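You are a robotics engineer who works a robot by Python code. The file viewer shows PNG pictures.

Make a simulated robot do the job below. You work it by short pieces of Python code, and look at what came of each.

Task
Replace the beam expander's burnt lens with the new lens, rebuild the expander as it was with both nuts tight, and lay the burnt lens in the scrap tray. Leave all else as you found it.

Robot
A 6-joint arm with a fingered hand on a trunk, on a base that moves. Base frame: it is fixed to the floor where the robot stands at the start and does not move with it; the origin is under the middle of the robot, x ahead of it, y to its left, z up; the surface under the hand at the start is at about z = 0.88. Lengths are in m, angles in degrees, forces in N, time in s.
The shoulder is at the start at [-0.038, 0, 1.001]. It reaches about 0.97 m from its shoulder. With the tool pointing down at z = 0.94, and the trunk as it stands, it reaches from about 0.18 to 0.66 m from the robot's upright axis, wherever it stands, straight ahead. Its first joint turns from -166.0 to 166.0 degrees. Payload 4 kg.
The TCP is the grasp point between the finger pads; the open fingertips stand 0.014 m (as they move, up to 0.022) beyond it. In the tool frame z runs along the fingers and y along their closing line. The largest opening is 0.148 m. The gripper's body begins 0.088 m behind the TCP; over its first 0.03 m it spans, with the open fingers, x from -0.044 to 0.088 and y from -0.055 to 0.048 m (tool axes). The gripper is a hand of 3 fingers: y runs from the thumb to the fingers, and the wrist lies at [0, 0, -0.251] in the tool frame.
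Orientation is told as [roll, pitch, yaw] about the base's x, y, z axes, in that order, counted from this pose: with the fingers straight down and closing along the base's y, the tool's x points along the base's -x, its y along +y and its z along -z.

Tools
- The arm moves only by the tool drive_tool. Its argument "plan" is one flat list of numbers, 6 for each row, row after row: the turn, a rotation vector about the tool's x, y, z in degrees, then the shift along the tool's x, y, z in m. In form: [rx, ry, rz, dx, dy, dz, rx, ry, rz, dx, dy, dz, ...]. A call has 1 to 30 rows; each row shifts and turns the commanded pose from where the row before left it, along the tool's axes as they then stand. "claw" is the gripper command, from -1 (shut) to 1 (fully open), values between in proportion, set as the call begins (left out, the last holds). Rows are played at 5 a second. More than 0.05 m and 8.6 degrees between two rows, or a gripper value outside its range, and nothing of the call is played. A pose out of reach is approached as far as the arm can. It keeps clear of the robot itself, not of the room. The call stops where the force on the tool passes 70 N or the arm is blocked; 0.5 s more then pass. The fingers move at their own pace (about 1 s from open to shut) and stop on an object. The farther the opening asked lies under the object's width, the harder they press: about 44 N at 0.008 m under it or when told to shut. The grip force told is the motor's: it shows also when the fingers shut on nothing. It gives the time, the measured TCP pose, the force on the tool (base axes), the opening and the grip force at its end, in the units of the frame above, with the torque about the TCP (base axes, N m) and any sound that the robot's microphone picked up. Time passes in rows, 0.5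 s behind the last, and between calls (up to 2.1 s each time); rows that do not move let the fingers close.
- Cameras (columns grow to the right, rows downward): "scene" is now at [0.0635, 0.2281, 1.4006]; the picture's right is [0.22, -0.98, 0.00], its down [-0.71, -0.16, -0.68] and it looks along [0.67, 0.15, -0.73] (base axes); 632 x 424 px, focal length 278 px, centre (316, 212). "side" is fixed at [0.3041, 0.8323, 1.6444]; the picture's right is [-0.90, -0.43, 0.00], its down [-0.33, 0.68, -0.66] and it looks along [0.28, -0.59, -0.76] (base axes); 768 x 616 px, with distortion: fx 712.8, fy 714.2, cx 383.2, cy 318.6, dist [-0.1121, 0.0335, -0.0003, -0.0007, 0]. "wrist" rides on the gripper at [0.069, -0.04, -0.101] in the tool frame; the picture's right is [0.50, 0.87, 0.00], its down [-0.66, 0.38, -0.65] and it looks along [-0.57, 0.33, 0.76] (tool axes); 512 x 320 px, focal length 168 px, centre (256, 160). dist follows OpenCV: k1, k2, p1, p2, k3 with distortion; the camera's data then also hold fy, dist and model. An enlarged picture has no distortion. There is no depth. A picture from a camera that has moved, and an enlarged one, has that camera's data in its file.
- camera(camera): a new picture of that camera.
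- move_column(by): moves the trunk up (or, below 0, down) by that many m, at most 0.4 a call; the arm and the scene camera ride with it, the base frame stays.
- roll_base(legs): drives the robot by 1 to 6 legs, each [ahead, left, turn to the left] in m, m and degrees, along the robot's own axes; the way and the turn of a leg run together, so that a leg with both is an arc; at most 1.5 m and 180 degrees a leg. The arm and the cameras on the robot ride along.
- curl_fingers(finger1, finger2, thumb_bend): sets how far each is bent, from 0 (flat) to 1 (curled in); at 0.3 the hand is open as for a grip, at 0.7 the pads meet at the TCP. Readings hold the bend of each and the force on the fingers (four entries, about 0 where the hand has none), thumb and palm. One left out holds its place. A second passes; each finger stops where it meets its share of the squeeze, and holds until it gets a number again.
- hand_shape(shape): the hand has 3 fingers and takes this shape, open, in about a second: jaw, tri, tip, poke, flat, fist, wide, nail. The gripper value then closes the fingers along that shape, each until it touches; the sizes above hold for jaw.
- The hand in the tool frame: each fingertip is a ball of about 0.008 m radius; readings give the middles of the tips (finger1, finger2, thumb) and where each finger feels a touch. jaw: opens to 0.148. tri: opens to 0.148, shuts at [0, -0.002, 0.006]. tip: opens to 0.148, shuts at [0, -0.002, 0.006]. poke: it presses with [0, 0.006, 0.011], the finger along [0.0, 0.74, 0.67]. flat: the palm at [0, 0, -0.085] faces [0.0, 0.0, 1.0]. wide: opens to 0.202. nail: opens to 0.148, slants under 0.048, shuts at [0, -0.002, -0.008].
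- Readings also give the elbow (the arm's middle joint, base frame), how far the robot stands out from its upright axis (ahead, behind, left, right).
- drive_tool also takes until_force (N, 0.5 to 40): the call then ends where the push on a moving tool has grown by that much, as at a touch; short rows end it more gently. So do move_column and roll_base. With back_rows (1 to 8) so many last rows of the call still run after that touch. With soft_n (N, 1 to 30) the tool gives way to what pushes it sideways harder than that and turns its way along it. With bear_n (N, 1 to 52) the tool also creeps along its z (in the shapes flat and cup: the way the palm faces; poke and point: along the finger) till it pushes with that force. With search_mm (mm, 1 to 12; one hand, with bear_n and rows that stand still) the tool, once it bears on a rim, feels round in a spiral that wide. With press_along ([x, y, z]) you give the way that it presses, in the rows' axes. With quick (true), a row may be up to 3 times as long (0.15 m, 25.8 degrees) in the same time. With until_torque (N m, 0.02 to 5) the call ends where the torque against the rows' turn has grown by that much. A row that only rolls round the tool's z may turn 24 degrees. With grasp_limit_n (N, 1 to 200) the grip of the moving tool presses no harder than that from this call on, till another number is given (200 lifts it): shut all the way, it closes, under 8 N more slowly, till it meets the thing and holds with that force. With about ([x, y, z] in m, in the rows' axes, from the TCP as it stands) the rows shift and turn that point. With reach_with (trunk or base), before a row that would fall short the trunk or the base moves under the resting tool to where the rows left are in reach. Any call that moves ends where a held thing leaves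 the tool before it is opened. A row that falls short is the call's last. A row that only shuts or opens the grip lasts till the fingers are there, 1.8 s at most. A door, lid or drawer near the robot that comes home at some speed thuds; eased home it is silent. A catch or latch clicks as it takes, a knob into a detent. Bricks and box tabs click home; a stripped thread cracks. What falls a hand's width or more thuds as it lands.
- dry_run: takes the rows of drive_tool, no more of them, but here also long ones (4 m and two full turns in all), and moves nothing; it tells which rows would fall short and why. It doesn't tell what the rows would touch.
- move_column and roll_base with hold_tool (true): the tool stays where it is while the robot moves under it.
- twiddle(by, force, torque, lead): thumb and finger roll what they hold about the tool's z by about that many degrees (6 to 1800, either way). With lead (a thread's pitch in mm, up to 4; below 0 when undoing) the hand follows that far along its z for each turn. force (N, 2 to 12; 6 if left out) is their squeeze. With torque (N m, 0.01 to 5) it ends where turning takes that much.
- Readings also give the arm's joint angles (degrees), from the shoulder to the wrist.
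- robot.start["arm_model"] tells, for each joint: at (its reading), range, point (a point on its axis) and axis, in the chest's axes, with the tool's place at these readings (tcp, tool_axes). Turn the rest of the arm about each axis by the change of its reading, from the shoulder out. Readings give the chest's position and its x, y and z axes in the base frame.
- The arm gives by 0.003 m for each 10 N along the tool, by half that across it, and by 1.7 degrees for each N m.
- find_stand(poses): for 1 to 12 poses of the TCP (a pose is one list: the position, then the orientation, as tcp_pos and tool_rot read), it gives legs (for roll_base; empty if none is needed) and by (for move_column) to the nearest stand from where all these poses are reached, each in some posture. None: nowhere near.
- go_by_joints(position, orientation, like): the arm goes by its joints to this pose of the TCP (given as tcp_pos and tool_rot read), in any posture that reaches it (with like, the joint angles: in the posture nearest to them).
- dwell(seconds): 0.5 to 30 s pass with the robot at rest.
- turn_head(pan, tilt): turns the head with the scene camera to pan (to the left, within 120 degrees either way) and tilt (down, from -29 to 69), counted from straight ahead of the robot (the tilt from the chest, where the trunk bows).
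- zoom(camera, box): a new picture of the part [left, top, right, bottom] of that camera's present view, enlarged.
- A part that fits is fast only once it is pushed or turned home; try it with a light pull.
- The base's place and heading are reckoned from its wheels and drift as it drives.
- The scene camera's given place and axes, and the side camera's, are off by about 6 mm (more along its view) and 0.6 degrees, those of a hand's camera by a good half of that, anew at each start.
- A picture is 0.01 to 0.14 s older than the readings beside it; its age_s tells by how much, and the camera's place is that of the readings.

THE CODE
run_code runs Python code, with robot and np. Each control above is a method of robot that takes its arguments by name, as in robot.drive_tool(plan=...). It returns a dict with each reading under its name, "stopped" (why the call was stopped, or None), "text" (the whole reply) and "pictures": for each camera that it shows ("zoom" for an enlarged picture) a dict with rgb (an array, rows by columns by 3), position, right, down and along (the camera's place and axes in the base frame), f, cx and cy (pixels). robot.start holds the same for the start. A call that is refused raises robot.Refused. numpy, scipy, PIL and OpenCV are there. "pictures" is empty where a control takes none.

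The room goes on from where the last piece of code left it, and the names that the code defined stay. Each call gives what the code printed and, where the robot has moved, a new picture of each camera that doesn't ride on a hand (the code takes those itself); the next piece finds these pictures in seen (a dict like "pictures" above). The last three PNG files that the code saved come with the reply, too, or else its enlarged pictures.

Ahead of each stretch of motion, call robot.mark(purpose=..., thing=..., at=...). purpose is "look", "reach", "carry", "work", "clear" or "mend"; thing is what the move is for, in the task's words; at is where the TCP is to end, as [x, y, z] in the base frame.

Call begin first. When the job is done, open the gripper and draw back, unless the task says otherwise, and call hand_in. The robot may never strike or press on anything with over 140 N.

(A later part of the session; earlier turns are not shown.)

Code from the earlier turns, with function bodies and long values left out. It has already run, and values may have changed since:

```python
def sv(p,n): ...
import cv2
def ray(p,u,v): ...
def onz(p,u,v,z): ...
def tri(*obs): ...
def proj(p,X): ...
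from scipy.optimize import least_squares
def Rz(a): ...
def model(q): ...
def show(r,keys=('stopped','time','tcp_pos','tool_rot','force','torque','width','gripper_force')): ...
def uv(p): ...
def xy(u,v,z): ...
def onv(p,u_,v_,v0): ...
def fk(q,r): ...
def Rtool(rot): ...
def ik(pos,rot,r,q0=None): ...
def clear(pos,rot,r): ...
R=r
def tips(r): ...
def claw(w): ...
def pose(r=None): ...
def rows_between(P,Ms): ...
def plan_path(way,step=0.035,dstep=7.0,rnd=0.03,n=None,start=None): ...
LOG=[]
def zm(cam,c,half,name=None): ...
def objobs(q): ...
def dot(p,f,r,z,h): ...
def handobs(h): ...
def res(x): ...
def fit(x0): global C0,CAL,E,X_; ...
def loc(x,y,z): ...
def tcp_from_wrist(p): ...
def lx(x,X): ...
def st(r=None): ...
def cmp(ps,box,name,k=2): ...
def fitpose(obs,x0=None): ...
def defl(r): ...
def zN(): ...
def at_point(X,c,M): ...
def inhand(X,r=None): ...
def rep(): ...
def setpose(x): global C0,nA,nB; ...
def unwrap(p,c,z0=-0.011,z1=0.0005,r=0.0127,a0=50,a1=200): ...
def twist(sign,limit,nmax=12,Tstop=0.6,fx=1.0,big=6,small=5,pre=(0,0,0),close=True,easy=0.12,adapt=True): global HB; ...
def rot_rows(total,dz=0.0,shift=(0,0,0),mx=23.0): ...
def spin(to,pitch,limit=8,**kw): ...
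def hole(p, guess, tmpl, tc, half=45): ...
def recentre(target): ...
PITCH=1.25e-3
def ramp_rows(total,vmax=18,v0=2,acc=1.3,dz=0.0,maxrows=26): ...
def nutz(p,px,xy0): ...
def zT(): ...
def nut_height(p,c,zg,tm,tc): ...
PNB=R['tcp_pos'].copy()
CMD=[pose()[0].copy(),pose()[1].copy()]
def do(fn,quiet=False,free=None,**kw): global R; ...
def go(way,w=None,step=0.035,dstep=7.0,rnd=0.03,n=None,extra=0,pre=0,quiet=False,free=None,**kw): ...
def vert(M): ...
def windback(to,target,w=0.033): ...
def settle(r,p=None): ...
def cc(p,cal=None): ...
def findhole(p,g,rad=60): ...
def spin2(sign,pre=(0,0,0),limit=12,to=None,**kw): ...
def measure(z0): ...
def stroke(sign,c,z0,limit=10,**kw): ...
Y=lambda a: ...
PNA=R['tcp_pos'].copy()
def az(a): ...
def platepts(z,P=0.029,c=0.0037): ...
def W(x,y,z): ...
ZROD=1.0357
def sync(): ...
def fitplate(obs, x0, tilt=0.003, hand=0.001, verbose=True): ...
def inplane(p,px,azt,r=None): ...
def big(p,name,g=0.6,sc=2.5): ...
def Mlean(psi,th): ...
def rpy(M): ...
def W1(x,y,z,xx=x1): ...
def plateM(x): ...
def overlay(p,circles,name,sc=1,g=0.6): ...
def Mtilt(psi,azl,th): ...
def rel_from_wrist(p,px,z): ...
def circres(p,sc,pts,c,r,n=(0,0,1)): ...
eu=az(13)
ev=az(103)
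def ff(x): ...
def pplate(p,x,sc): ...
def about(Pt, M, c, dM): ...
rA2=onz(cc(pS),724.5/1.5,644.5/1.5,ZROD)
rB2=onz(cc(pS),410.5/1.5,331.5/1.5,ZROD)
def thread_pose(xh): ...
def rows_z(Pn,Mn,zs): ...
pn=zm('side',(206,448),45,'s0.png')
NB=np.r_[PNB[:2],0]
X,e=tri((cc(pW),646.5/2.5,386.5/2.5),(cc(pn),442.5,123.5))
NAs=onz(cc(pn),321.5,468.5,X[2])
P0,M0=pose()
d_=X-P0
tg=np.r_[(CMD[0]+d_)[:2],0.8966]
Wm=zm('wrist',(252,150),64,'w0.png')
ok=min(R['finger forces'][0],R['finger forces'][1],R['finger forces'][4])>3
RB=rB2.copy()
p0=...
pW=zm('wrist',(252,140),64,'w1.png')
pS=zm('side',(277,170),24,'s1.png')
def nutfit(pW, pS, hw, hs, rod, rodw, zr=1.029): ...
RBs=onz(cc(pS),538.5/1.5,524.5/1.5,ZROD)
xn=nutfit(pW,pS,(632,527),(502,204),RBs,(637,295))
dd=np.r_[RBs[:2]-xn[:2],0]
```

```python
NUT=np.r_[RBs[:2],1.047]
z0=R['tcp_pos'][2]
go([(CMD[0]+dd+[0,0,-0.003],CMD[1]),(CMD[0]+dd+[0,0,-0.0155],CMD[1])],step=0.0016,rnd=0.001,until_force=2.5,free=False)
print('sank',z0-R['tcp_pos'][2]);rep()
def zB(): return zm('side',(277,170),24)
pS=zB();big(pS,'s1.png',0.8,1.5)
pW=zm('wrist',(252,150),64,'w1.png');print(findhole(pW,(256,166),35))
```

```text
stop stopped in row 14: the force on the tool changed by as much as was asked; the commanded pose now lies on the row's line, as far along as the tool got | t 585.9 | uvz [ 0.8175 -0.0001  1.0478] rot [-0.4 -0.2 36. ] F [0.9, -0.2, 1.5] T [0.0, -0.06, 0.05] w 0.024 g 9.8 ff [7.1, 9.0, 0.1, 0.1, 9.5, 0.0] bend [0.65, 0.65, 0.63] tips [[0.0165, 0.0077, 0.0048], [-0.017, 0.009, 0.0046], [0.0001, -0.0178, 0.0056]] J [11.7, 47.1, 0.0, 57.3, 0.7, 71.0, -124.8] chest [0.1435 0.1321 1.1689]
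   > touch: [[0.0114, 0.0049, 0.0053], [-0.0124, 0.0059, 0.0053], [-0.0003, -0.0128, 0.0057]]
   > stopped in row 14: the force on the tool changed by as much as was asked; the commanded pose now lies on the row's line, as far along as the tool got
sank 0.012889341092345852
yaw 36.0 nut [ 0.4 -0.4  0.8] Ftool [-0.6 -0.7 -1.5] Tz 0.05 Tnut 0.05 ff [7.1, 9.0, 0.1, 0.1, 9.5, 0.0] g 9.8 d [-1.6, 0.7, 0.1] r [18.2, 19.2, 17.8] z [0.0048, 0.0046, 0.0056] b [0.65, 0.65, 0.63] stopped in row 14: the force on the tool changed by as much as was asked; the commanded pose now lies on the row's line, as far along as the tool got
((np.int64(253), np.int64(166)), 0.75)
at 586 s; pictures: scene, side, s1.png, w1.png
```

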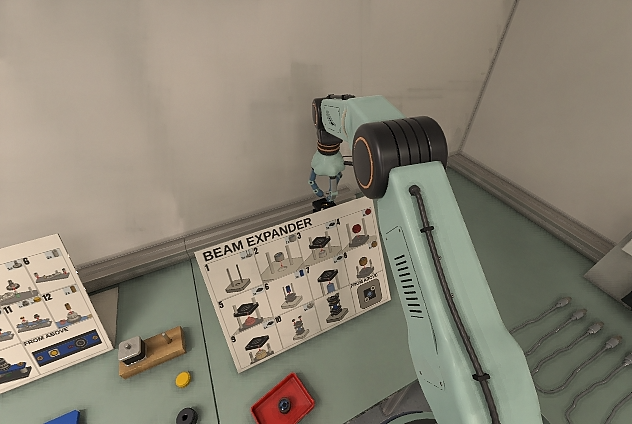

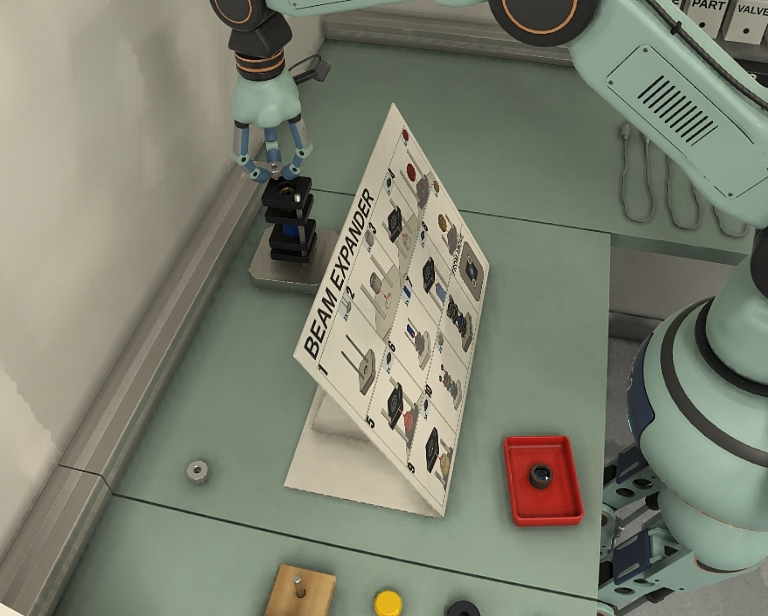

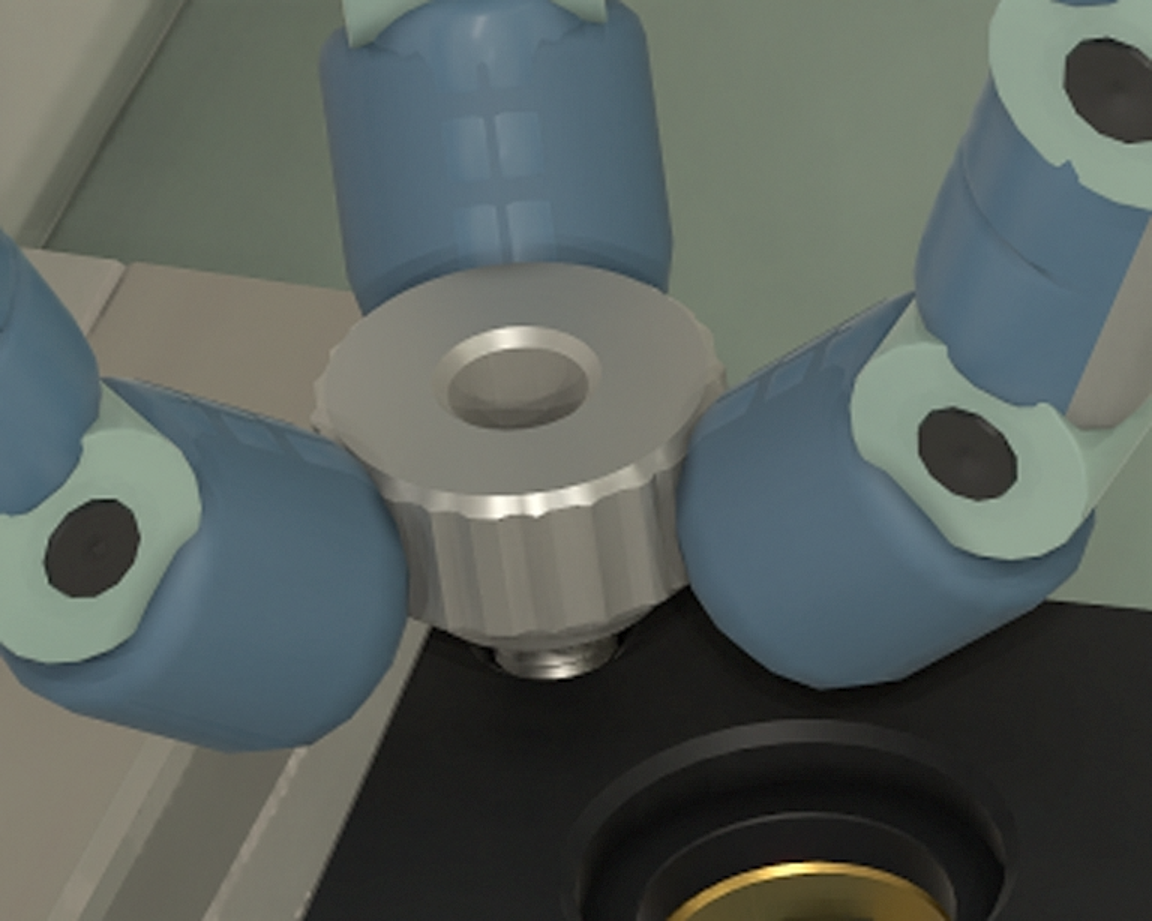

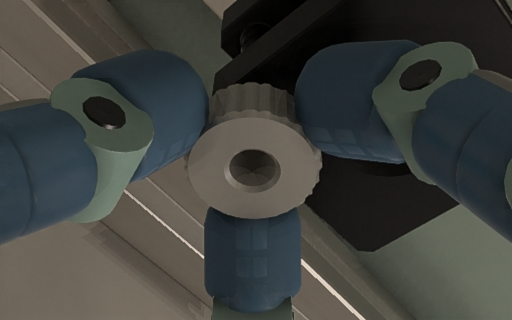

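```python
print('nut top',nutz(pS,(518.5/1.5,378.5/1.5),RBs))
TB=(pS,(518/1.5,378/1.5));
def ntop(rod,T,zoomf,zg=1.045):
    p=zoomf();g=lambda q:cv2.GaussianBlur(q['rgb'].astype(np.float32).mean(2),(0,0),1.0)
    x,y=[int(round(v)) for v in T[1]];t=g(T[0])[y-44:y+45,x-66:x+67]
    m=cv2.matchTemplate(g(p),t,cv2.TM_CCOEFF_NORMED)
    c=proj(cc(p),np.r_[rod[:2],zg])[0];Yy,Xx=np.mgrid[:m.shape[0],:m.shape[1]]
    m2=np.where((abs(Xx+66-c[0])<20)&(abs(Yy+44-c[1])<45),m,-1);yy,xx=np.unravel_index(m2.argmax(),m.shape)
    dy=0.5*(m[yy-1,xx]-m[yy+1,xx])/(m[yy-1,xx]-2*m[yy,xx]+m[yy+1,xx])
    px=np.array([xx+66+T[1][0]-x,yy+44+dy+T[1][1]-y])
    zs=np.linspace(1.038,1.052,281);pr=proj(cc(p),np.c_[np.tile(rod[:2],(281,1)),zs]);k=np.abs(pr[:,1]-px[1]-0.33).argmin()
    print('   nut top',zs[k].round(5),'match',m2.max().round(2),'px',px.round(1),'side miss',(px[0]+0.33-pr[k,0]).round(1));return zs[k],p
ntop(RBs,TB,zB)
robot.mark(purpose='work',thing='first nut',at=list(CMD[0]-[0,0,0.0012]))
a=165-R['joint angles'][6]
do('drive_tool',quiet=True,plan=[0,0,0,0.0002,0.0002,0.0003]+ramp_rows(a,vmax=18,v0=3,acc=1.35,dz=PITCH*a/360),until_torque=0.2,free=False);rep();st()
z,p=ntop(RBs,TB,zB);big(p,'s1.png',0.8,1.5)
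```

```text
nut top 1.046874235611648
   nut top 1.04685 match 1.0 px [345.3 252. ] side miss 1.2
yaw 106.0 nut [ 0.7  0.2 -0.6] Ftool [ 1.1 -2.6 -3.6] Tz 0.03 Tnut 0.03 ff [7.5, 8.3, 0.1, 0.0, 10.6, 0.0] g 9.8 d [-1.6, 1.6, 0.1] r [18.2, 17.3, 17.8] z [0.0048, 0.0052, 0.0056] b [0.65, 0.65, 0.63] None
stop None | t 590.6 | uvz [0.8174 0.0001 1.0464] rot [ -0.2   0.1 106. ] F [2.8, -0.3, 3.6] T [0.01, -0.01, 0.03] w 0.0243 g 9.8 ff [7.5, 8.3, 0.1, 0.0, 10.6, 0.0] bend [0.65, 0.65, 0.63] tips [[0.0165, 0.0077, 0.0048], [-0.0157, 0.0072, 0.0052], [0.0001, -0.0178, 0.0056]] J [11.8, 47.3, 0.0, 57.1, 0.9, 71.3, 165.1] chest [0.1437 0.1321 1.169 ]
   > touch: [[0.011, 0.0048, 0.0052], [-0.012, 0.005, 0.0054], [-0.001, -0.0126, 0.0055]]
   nut top 1.0393 match 0.34 px [366.3 317.5] side miss 12.4
at 591 s; pictures: scene, side, s1.png
```

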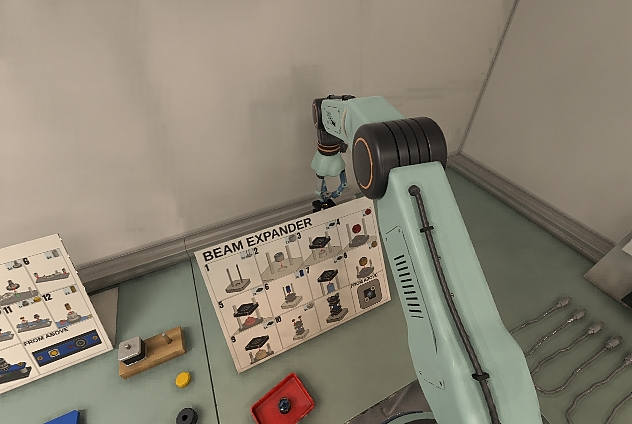

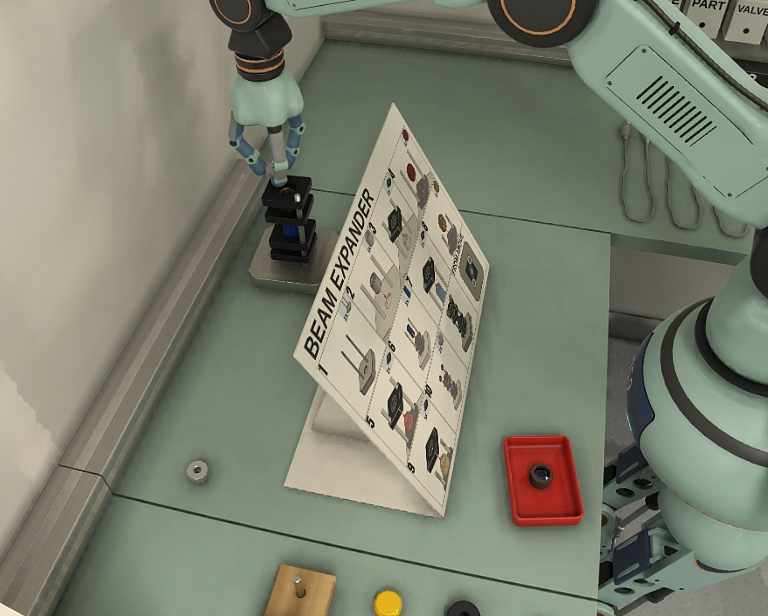

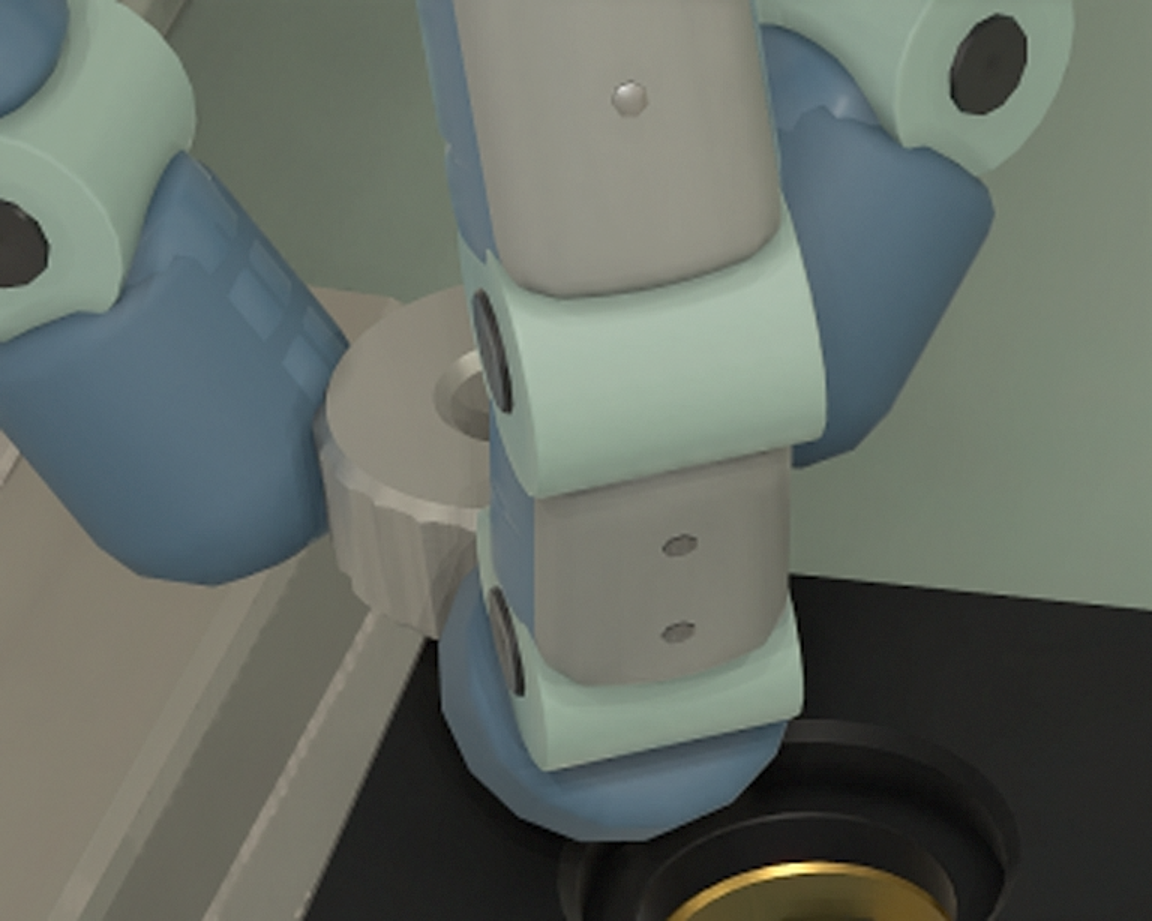

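```python
def unload():
    P,M=pose();F=np.array(R.get('mean force',R['force']));CMD[0]=P-F*np.array([0.00045,0.00045,0.0003])
def stroke2(c,z0,T,zoomf,rod,deg=None,limit=10,frm=-165,**kw):
    windback(frm,np.r_[c[:2],z0+0.0006],w=0.034)
    z,p=ntop(rod,T,zoomf,z0);big(p,'s0.png',0.8,1.5)
    Wm=zm('wrist',(252,150),64);h,sc=findhole(Wm,(256,166),35);P,M=pose();zt=z0+0.0006
    q=inhand(onz(cc(Wm),*h,zt))
    print('   before grip',h,sc,(q*1000).round(1),R['finger forces'],uv(P))
    pre=np.r_[np.clip(0.6*q[:2],-0.0015,0.0015),np.clip(0.4*q[2],-0.001,0.001)] if sc>0.35 else (0,0,0)
    spin2(1,pre=pre,limit=limit,to=None if deg is None else R['joint angles'][6]+deg,**kw)
    print('   tcp',uv(R['tcp_pos']),'F',R['force'],'J7',R['joint angles'][6])
unload();cB=xy(0.8179,0.0001,0)
robot.mark(purpose='work',thing='first nut',at=list(np.r_[cB[:2],1.0442]))
stroke2(cB,1.0459,TB,zB,RBs,until_torque=0.15)
unload()
stroke2(cB,1.04475,TB,zB,RBs,until_torque=0.12)
z,p=ntop(RBs,TB,zB);big(p,'s1.png',0.8,1.5)
```

```text
nut top 1.0459 match 0.94 px [347.3 260.3] side miss 1.9
   before grip (np.int64(259), np.int64(164)) 1.11 [ 2.2  0.3 -0.1] [0.0, 0.0, 0.1, 0.1, 0.0, 0.1] [0.8182 0.0002 1.0464]
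yaw 105.9 nut [-0.   1.  -2.2] Ftool [ 0.1 -1.6  0.6] Tz 0.04 Tnut 0.04 ff [9.7, 9.8, 0.0, 0.1, 8.0, 0.0] g 9.8 d [-0.3, 0.9, -0.9] r [17.6, 19.4, 18.9] z [0.0068, 0.0062, 0.0055] b [0.65, 0.64, 0.64] None
   tcp [ 0.8183 -0.0006  1.0448] F [1.6, 0.4, -0.6] J7 165.1
   nut top 1.04475 match 0.94 px [348.3 270.3] side miss 1.4
   before grip (np.int64(259), np.int64(167)) 1.14 [ 1.6  0.6 -0. ] [0.0, 0.0, 0.0, 0.0, 0.0, 0.0] [ 0.8188 -0.0005  1.0453]
yaw 105.8 nut [-0.3  0.2 -3.4] Ftool [-1.1  1.8  0.1] Tz 0.01 Tnut 0.01 ff [6.7, 8.0, 0.0, 0.0, 6.0, 0.0] g 8.6 d [0.1, 0.6, -0.1] r [17.6, 19.0, 19.2] z [0.0043, 0.0066, 0.0037] b [0.65, 0.64, 0.63] None
   tcp [ 0.8175 -0.0009  1.0436] F [-2.0, 0.6, -0.1] J7 165.2
   nut top 1.0412 match 0.12 px [366.3 301. ] side miss 14.8
at 612 s; pictures: scene, side, s0.png, s1.png
```

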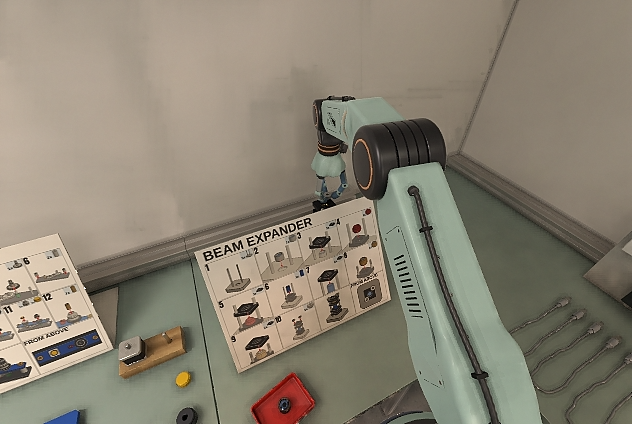

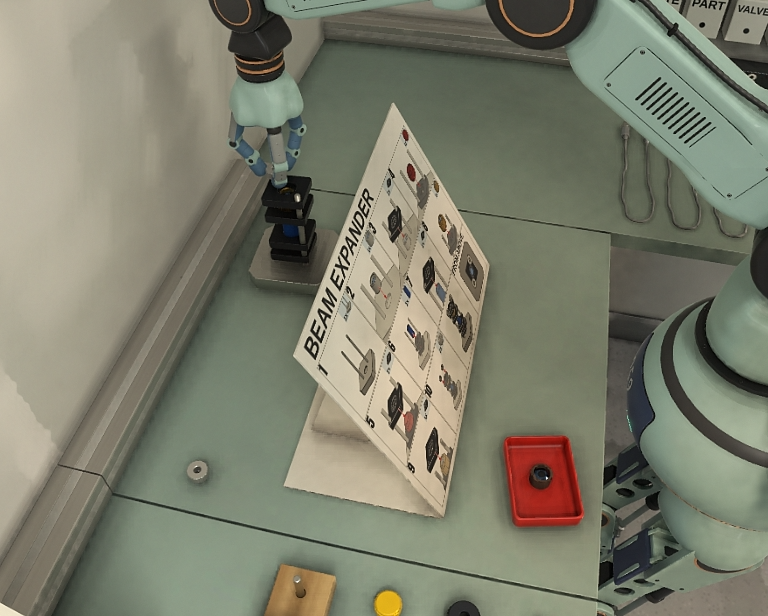

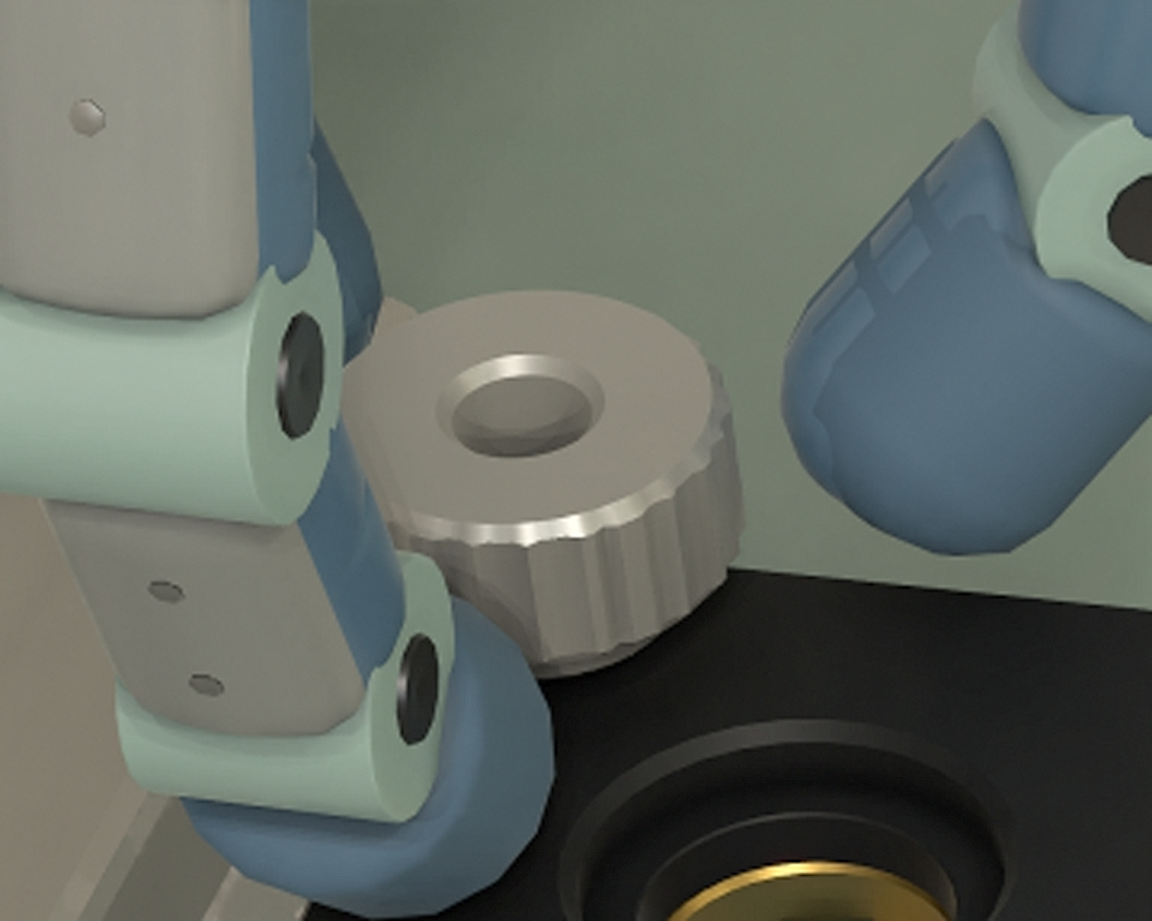

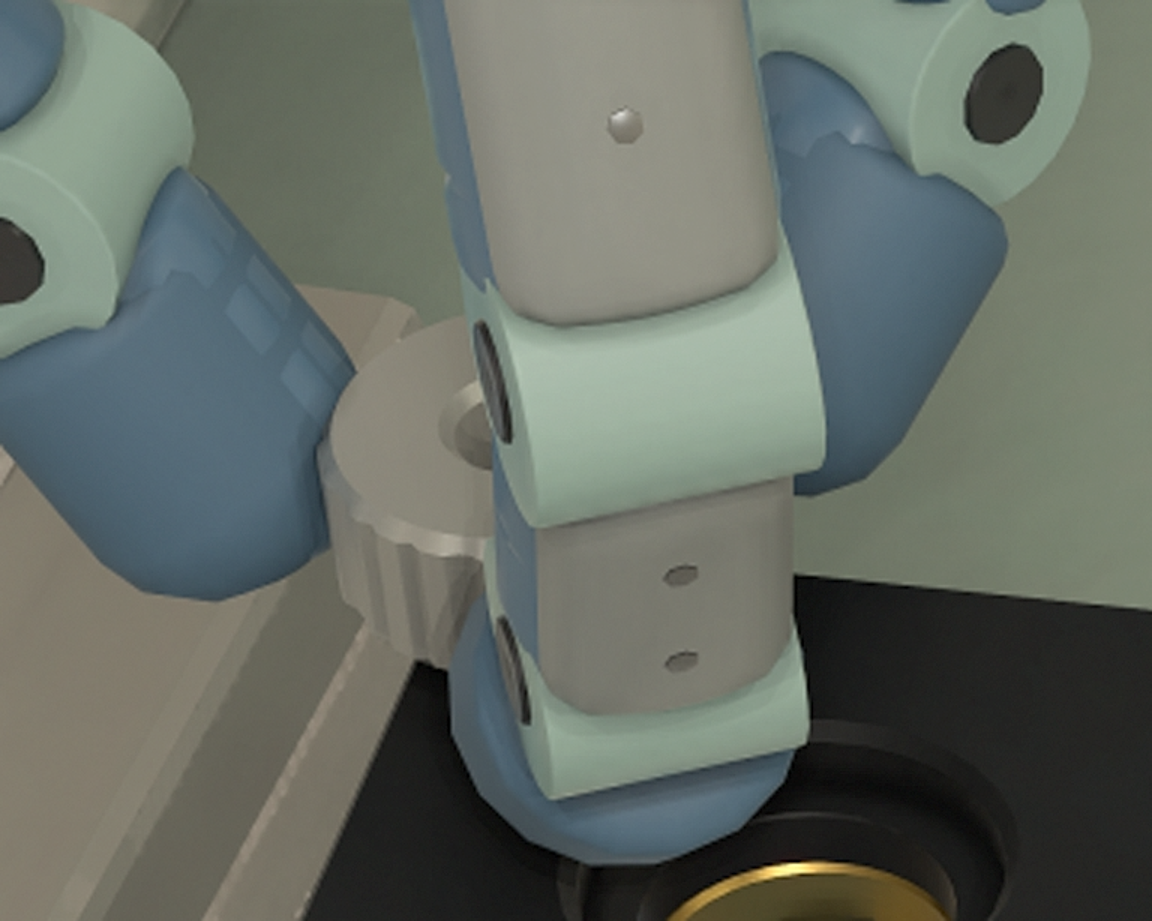

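```python
def zP(): return zm('side',(287,195),40)
def platetilt(p,ref):
    # vertical image shifts of the top plate's edges against a reference picture, in mm
    g=lambda q:cv2.GaussianBlur(np.sqrt(q['rgb'].astype(np.float32).mean(2)),(0,0),0.8)
    A,B=g(ref),g(p);out={}
    for nm,(x,y,hx,hy) in dict(farleft=(158,385,24,34),nearleft=(520,420,28,32),nearright=(600,160,24,26),recess=(385,235,60,24),p3=(190,540,22,36)).items():
        t=A[y-hy:y+hy,x-hx:x+hx];m=cv2.matchTemplate(B[y-hy-14:y+hy+14,x-hx-14:x+hx+14],t,cv2.TM_CCOEFF_NORMED)
        yy,xx=np.unravel_index(m[1:-1,1:-1].argmax(),m[1:-1,1:-1].shape);yy+=1;xx+=1
        sy=0.5*(m[yy-1,xx]-m[yy+1,xx])/(m[yy-1,xx]-2*m[yy,xx]+m[yy+1,xx]);sx=0.5*(m[yy,xx-1]-m[yy,xx+1])/(m[yy,xx-1]-2*m[yy,xx]+m[yy,xx+1])
        out[nm]=(round(float(xx+sx-14)/7.0,2),round(-float(yy+sy-14)/5.3,2),round(float(m[yy,xx]),2))
    print('   plate (right mm, up mm, match)',out);return out
PREF=zP();sv(PREF,'s2.png')
unload()
robot.mark(purpose='work',thing='first nut',at=list(np.r_[cB[:2],1.0436]))
stroke2(xy(0.8178,-0.0004,0),1.0436,TB,zB,RBs,deg=120,frm=-5,until_torque=0.12)
z,p=ntop(RBs,TB,zB);big(p,'s1.png',0.8,1.5);p=zP();platetilt(p,PREF);sv(p,'s3.png')
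```

```text
nut top 1.0436 match 0.99 px [350.3 280.3] side miss 1.9
   before grip (np.int64(256), np.int64(163)) 0.56 [1.3 0.2 1.2] [0.0, 0.0, 0.0, 0.0, 0.1, 0.1] [0.8173 0.0001 1.0454]
yaw 155.5 nut [-0.4  0.5 -3.7] Ftool [ 3.  -0.4  0.5] Tz 0.02 Tnut 0.02 ff [7.7, 6.8, 0.0, 0.1, 6.2, 0.0] g 10.0 d [-0.9, 0.5, -0.3] r [17.8, 18.4, 18.9] z [0.0042, 0.0053, 0.0058] b [0.65, 0.65, 0.63] None
   tcp [ 0.8179 -0.0005  1.0433] F [2.9, -0.9, -0.5] J7 115.3
   nut top 1.0432 match 0.99 px [350.3 283.9] side miss 1.4
   plate (right mm, up mm, match) {'farleft': (-0.0, -0.0, 1.0), 'nearleft': (0.0, -0.01, 1.0), 'nearright': (0.0, -0.0, 1.0), 'recess': (0.08, 0.02, 0.56), 'p3': (-0.0, -0.01, 1.0)}
at 619 s; pictures: scene, side, s0.png, s1.png, s3.png
```

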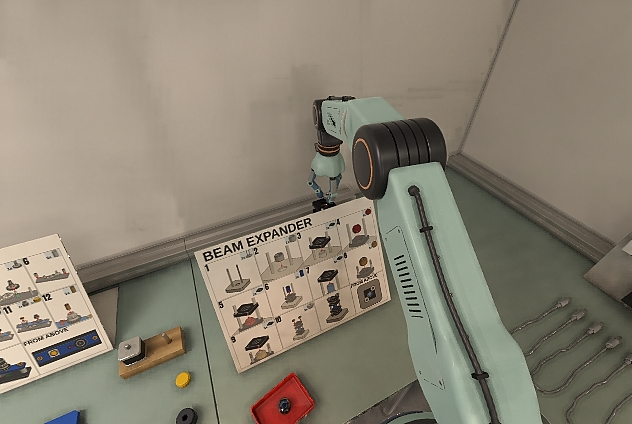

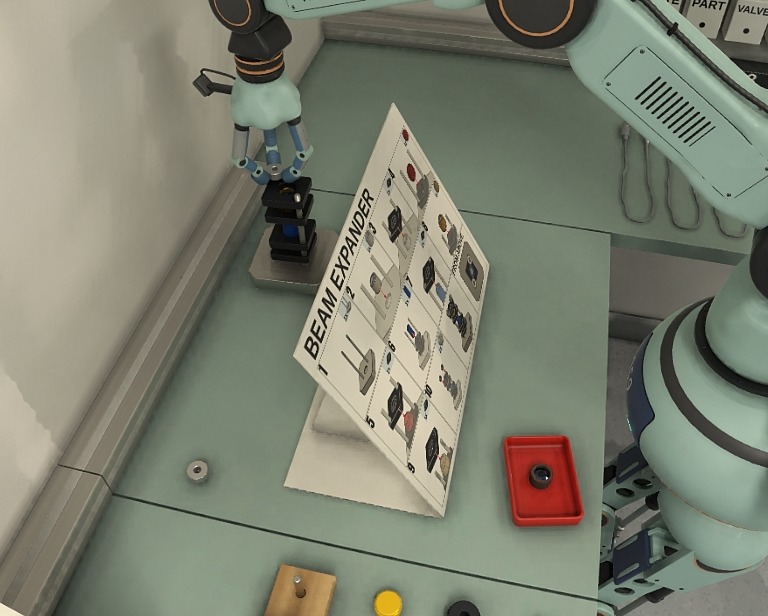

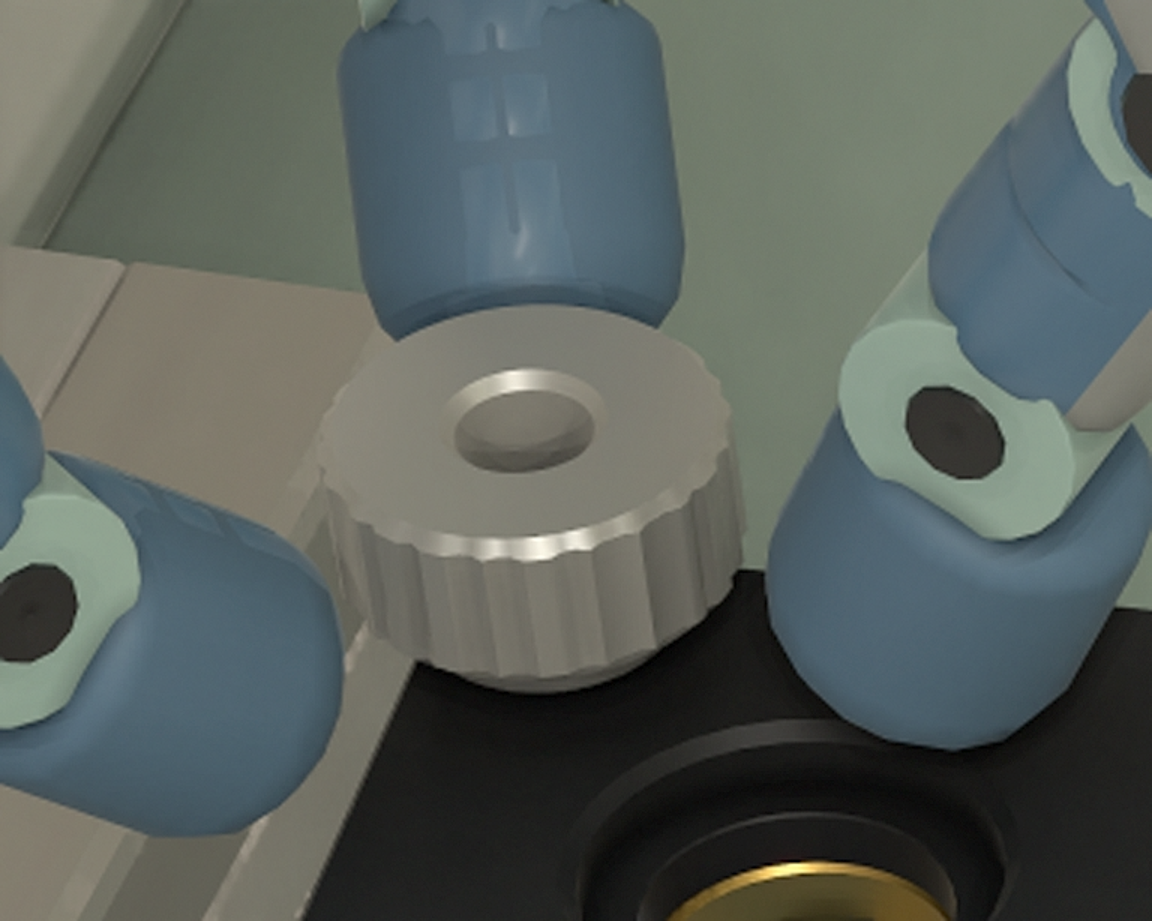

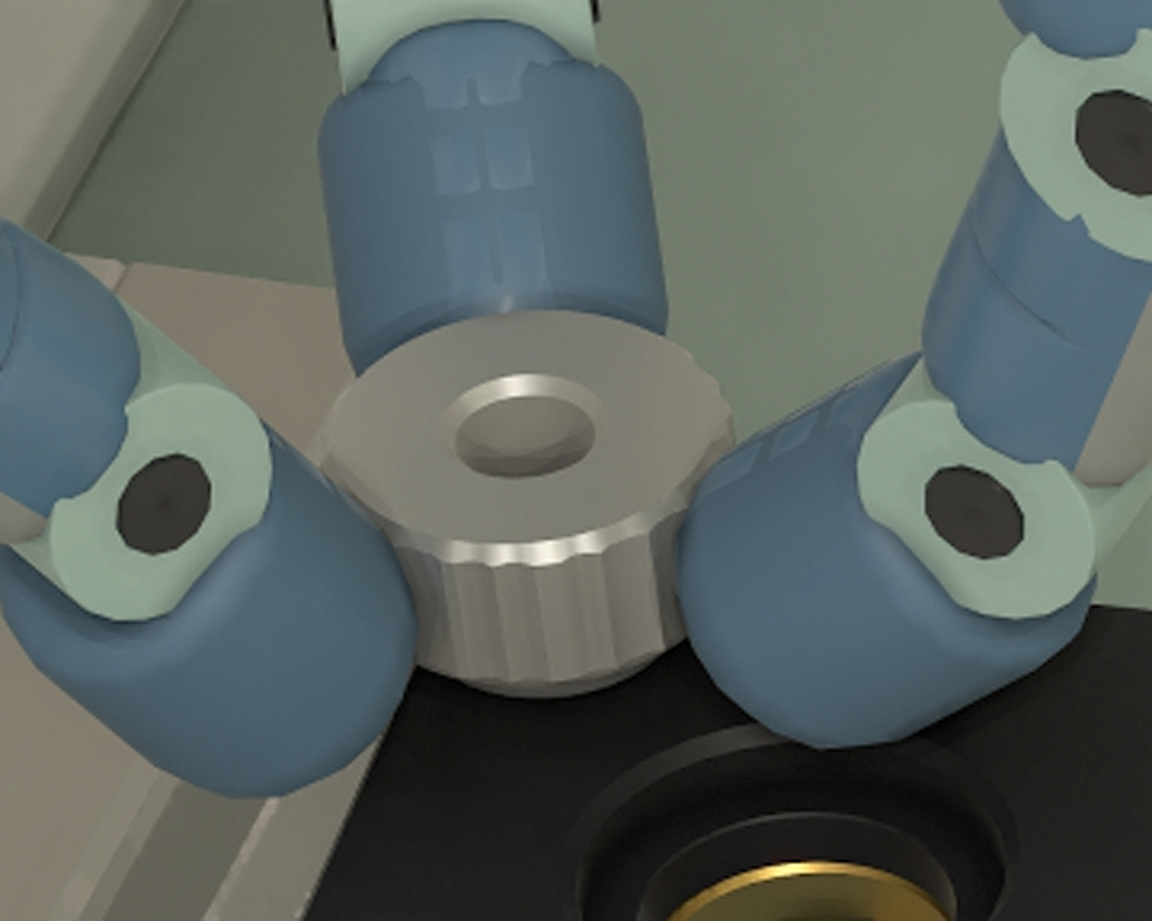

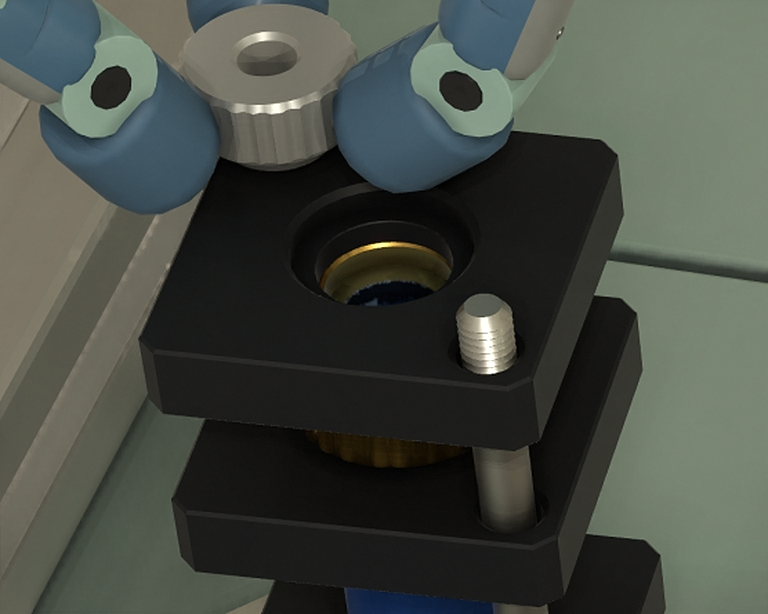

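```python
st(); rep()
pa=zm('side',(206,448),45); big(pa,'a.png',0.8,1.3)
p=zP(); platetilt(p,PREF); big(p,'b.png',0.8,1.3)
ps=robot.camera(camera='side')['pictures']['side']; sv(ps,'c.png')
```

```text
stop None | t 619.2 | uvz [ 0.8179 -0.0005  1.0433] rot [ -0.2  -0.  155.5] F [2.9, -0.9, -0.5] T [0.0, -0.04, 0.02] w 0.0267 g 10.0 ff [7.7, 6.8, 0.0, 0.1, 6.2, 0.0] bend [0.65, 0.65, 0.63] tips [[0.0159, 0.0081, 0.0042], [-0.0162, 0.0088, 0.0053], [-0.0003, -0.0189, 0.0058]] J [11.9, 47.6, 0.0, 57.0, 1.1, 71.2, 115.3] chest [0.1451 0.1315 1.1691]
   > touch: [[0.0112, 0.0074, 0.0031], [-0.0108, 0.0063, 0.0053], [0.0001, -0.0132, 0.0046]]
yaw 155.5 nut [-0.4  0.5 -3.7] Ftool [ 3.  -0.4  0.5] Tz 0.02 Tnut 0.02 ff [7.7, 6.8, 0.0, 0.1, 6.2, 0.0] g 10.0 d [-0.9, 0.5, -0.3] r [17.8, 18.4, 18.9] z [0.0042, 0.0053, 0.0058] b [0.65, 0.65, 0.63] None
   plate (right mm, up mm, match) {'farleft': (-0.0, -0.0, 1.0), 'nearleft': (0.0, -0.01, 1.0), 'nearright': (0.0, -0.0, 1.0), 'recess': (0.08, 0.02, 0.56), 'p3': (-0.0, -0.01, 1.0)}
at 619 s; pictures: a.png, b.png, c.png
```

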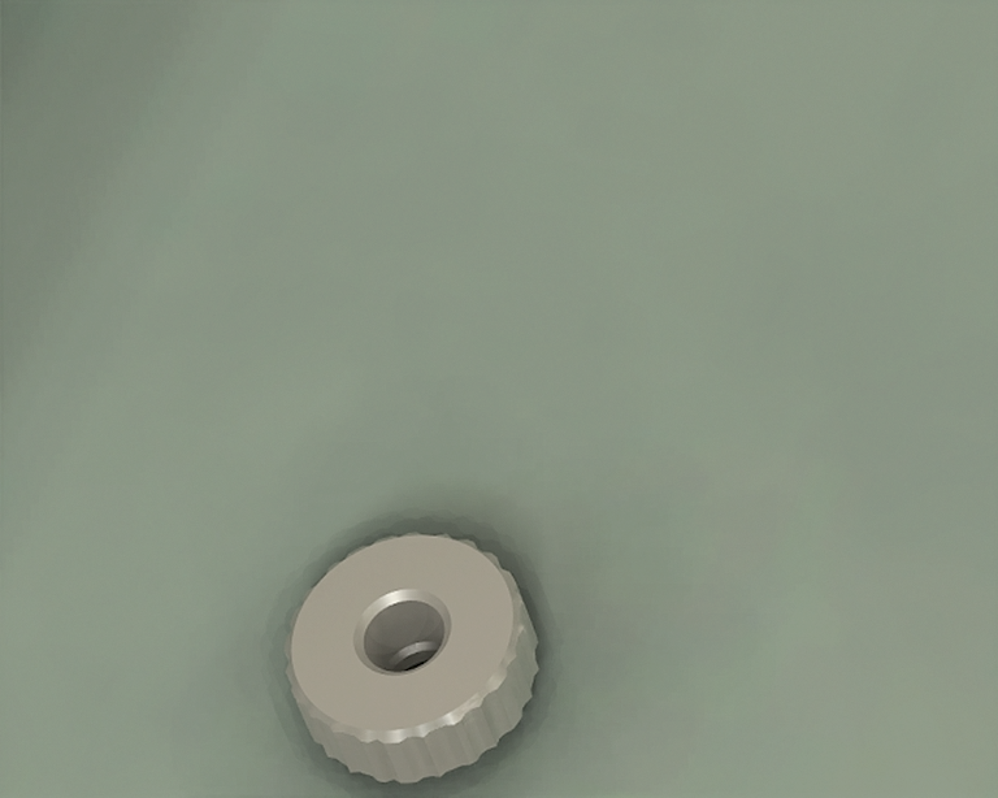

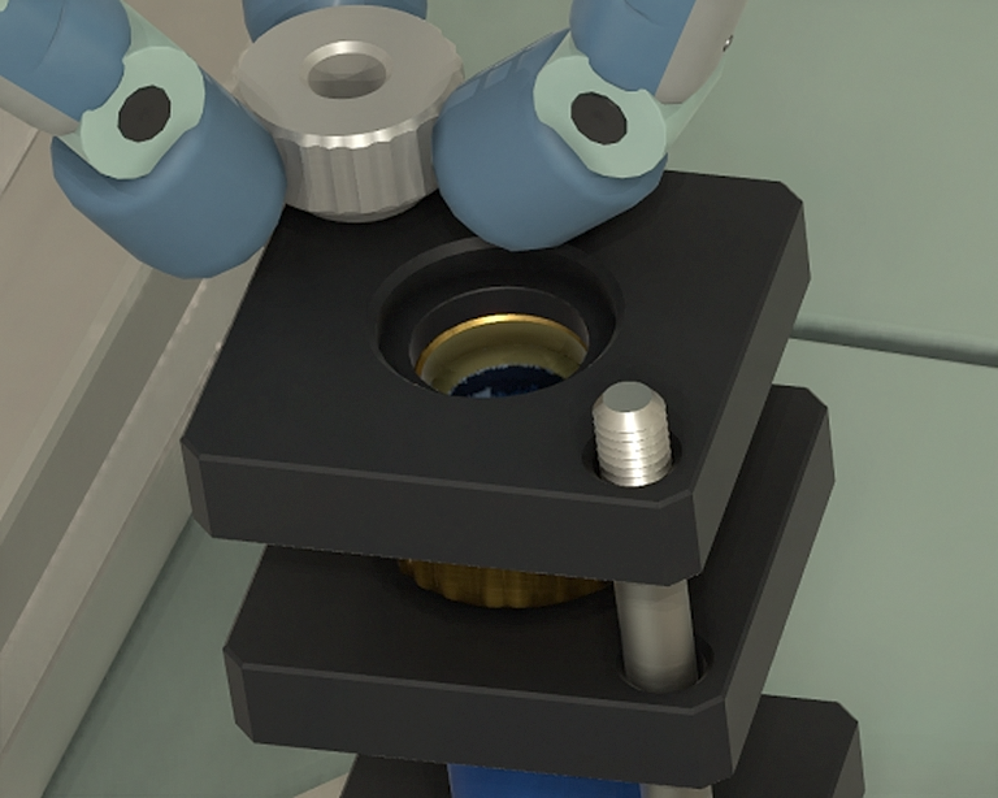

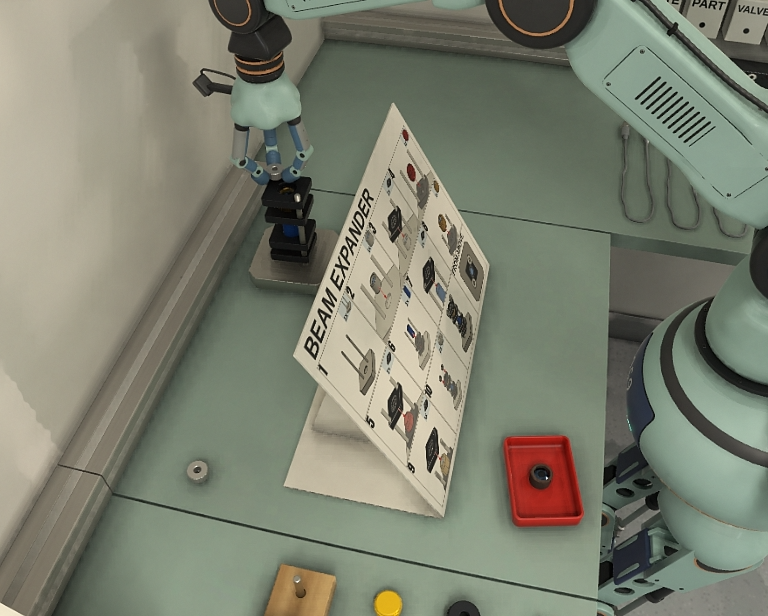

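```python
NA=onz(cc(pa),402/1.3,632/1.3,0.8963);print(uv(NA))
for r in LOG[-26:]:
    print(r['time'],uv(r['tcp_pos']),np.round(r['tool_rot'],1),r['width'],r['force'],r['torque'][2],r['joint angles'],r['stopped'])
```

```text
[0.7991 0.3877 0.8963]
536.3 [0.8011 0.1585 0.9205] [ -0.    0.1 152.2] 0.0894 [-0.4, -0.9, -0.1] 0.01 [-2.4, 51.0, 0.0, 71.9, -0.1, 52.8, 133.3] None
538.0 [0.7997 0.1589 0.8952] [ -0.1   0.  152.2] 0.0894 [0.5, -0.6, -0.5] 0.0 [-2.4, 53.1, 0.0, 72.3, -0.2, 50.3, 133.4] None
540.1 [0.7997 0.159  0.895 ] [ -0.1   0.  152.2] 0.0635 [-0.8, -0.4, -0.1] -0.02 [-2.4, 53.1, 0.0, 72.3, -0.1, 50.3, 133.4] None
544.6 [0.7988 0.023  1.0607] [  0.2  -0.  152.2] 0.0634 [0.0, -0.9, -1.5] -0.01 [10.0, 42.4, 0.0, 63.9, 0.5, 69.6, 120.6] None
548.0 [0.7982 0.0239 1.0086] [ -0.2  -0.1 152.7] 0.0632 [-0.5, -0.1, -0.9] -0.02 [10.1, 45.1, 0.0, 67.8, 1.1, 63.0, 119.8] None
549.8 [0.797  0.0237 1.0009] [ -0.3  -0.1 152.7] 0.0632 [0.3, 0.1, 1.7] -0.02 [10.1, 45.5, 0.0, 68.4, 1.1, 61.9, 119.7] None
551.2 [0.7972 0.023  0.9997] [ -0.3  -0.1 152.7] 0.0877 [0.4, -0.2, 0.8] -0.01 [10.1, 45.6, 0.0, 68.4, 1.1, 61.9, 119.7] None
555.1 [ 0.7627 -0.1177  0.9206] [  0.1  -0.1 151.8] 0.0878 [0.2, 0.9, 1.0] 0.0 [23.0, 53.4, 0.0, 67.6, 1.9, 55.3, 107.2] None
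556.7 [ 0.765  -0.1181  0.8967] [  0.1  -0.1 151.8] 0.0878 [0.7, -0.3, 0.8] -0.01 [22.9, 55.9, 0.0, 66.8, 1.9, 53.5, 107.2] None
559.3 [ 0.7649 -0.1184  0.8966] [  0.1  -0.1 151.8] 0.0623 [0.3, 0.3, 0.4] -0.02 [23.0, 55.9, 0.0, 66.8, 2.0, 53.5, 107.2] None
563.3 [0.7971 0.0224 1.0594] [  0.2   0.  152.3] 0.0625 [-0.8, 0.3, -0.7] -0.01 [10.1, 42.3, 0.0, 64.4, 0.6, 69.2, 120.4] None
566.3 [0.7978 0.0238 1.0317] [  0.1   0.1 152.3] 0.0628 [0.1, 0.4, 1.0] 0.02 [10.0, 43.8, 0.0, 66.3, 0.6, 65.8, 120.6] None
567.5 [0.7981 0.0236 1.0305] [  0.2   0.1 152.3] 0.0844 [0.4, -0.1, 0.1] 0.0 [10.0, 43.9, 0.0, 66.3, 0.6, 65.7, 120.6] None
572.5 [0.8064 0.3288 0.9905] [ -0.    0.2 -69.9] 0.0844 [-0.4, 0.7, 0.3] -0.03 [-17.3, 51.7, 0.0, 58.2, -1.2, 66.1, 10.7] None
574.3 [0.8067 0.3284 0.925 ] [  0.1   0.  -50.1] 0.0392 [0.4, -0.1, -0.5] -0.04 [-17.3, 56.6, 0.0, 59.7, -1.5, 59.6, -8.8] None
576.3 [0.7962 0.3366 0.8971] [  0.1   0.  -50.1] 0.0395 [-0.5, 0.1, 0.1] 0.01 [-18.2, 57.8, 0.0, 62.4, -1.6, 55.8, -7.7] None
577.9 [0.7962 0.3364 0.897 ] [  0.   -0.  -50.1] 0.0225 [-0.3, -0.1, 0.2] -0.04 [-18.2, 57.8, 0.0, 62.4, -1.7, 55.8, -7.7] None
582.5 [ 0.8171 -0.      1.0606] [-0.3 -0.2 36. ] 0.0236 [-0.3, 0.2, 0.5] -0.02 [11.8, 46.4, 0.0, 56.4, 0.7, 72.7, -124.9] None
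585.9 [ 0.8175 -0.0001  1.0478] [-0.4 -0.2 36. ] 0.024 [0.9, -0.2, 1.5] 0.05 [11.7, 47.1, 0.0, 57.3, 0.7, 71.0, -124.8] stopped in row 14: the force on the tool changed by as much as was asked; the commanded pose now lies on the row's line, as far along as the tool got
590.6 [0.8174 0.0001 1.0464] [ -0.2   0.1 106. ] 0.0243 [2.8, -0.3, 3.6] 0.03 [11.8, 47.3, 0.0, 57.1, 0.9, 71.3, 165.1] None
596.0 [0.8182 0.0002 1.0464] [ 0.4  0.1 76.3] 0.0334 [0.6, -0.5, -0.2] -0.02 [11.8, 48.2, 0.0, 55.4, 0.9, 72.8, -165.3] None
601.5 [ 0.8183 -0.0006  1.0448] [  0.1  -0.1 105.9] 0.0211 [1.6, 0.4, -0.6] 0.04 [11.9, 48.0, 0.0, 56.1, 1.0, 72.0, 165.1] None
606.1 [ 0.8188 -0.0005  1.0453] [ 0.1 -0.1 76.4] 0.0338 [-0.3, -0.6, 0.6] -0.03 [11.9, 47.9, 0.0, 56.1, 1.0, 72.0, -165.5] None
612.2 [ 0.8175 -0.0009  1.0436] [ -0.   -0.  105.8] 0.0273 [-2.0, 0.6, -0.1] 0.01 [11.9, 47.8, 0.0, 56.6, 0.9, 71.5, 165.2] None
615.2 [0.8173 0.0001 1.0454] [ -0.    0.1 -84. ] 0.0336 [-0.2, 0.2, 0.9] 0.01 [11.8, 47.5, 0.0, 56.9, 1.0, 71.5, -5.0] None
619.2 [ 0.8179 -0.0005  1.0433] [ -0.2  -0.  155.5] 0.0267 [2.9, -0.9, -0.5] 0.02 [11.9, 47.6, 0.0, 57.0, 1.1, 71.2, 115.3] None
at 619 s; pictures: none, as the robot has not moved
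```

```python
CMD[0]=CMD[0]+np.array([0.0004,0,0])
a=165-R['joint angles'][6]
do('drive_tool',quiet=True,plan=ramp_rows(a,vmax=10,v0=4,dz=PITCH*a/360),grasp_limit_n=10,until_torque=0.08);rep();st()
p=zP(); platetilt(p,PREF); big(p,'b.png',0.8,1.3)
z,p=ntop(RBs,TB,zB,1.043)
```

```text
yaw 106.0 nut [ 0.5  1.1 -4.1] Ftool [ 2.6  1.2 -0.9] Tz 0.07 Tnut 0.07 ff [6.7, 5.5, 0.0, 0.1, 4.7, 0.0] g 10.3 d [0.3, 0.5, -0.3] r [17.3, 18.4, 18.9] z [0.0052, 0.0053, 0.0058] b [0.65, 0.64, 0.63] None
stop None | t 621.0 | uvz [ 0.8184 -0.0001  1.0429] rot [ -0.1  -0.1 106. ] F [-0.4, -2.8, 0.9] T [-0.01, -0.01, 0.07] w 0.0257 g 10.3 ff [6.7, 5.5, 0.0, 0.1, 4.7, 0.0] bend [0.65, 0.64, 0.63] tips [[0.0148, 0.0089, 0.0052], [-0.0162, 0.0088, 0.0053], [-0.0003, -0.0189, 0.0058]] J [11.8, 47.6, 0.0, 57.0, 1.0, 71.2, 164.9] chest [0.1447 0.1314 1.169 ]
   > touch: [[0.011, 0.0074, 0.0054], [-0.0118, 0.0071, 0.0052], [0.0005, -0.0122, 0.0053]]
   plate (right mm, up mm, match) {'farleft': (0.02, -0.01, 1.0), 'nearleft': (0.01, -0.01, 1.0), 'nearright': (0.0, -0.0, 1.0), 'recess': (0.29, -0.0, 0.95), 'p3': (0.01, -0.0, 1.0)}
   nut top 1.038 match 0.29 px [369.3 338.6] side miss 13.7
at 621 s; pictures: scene, side, b.png
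```

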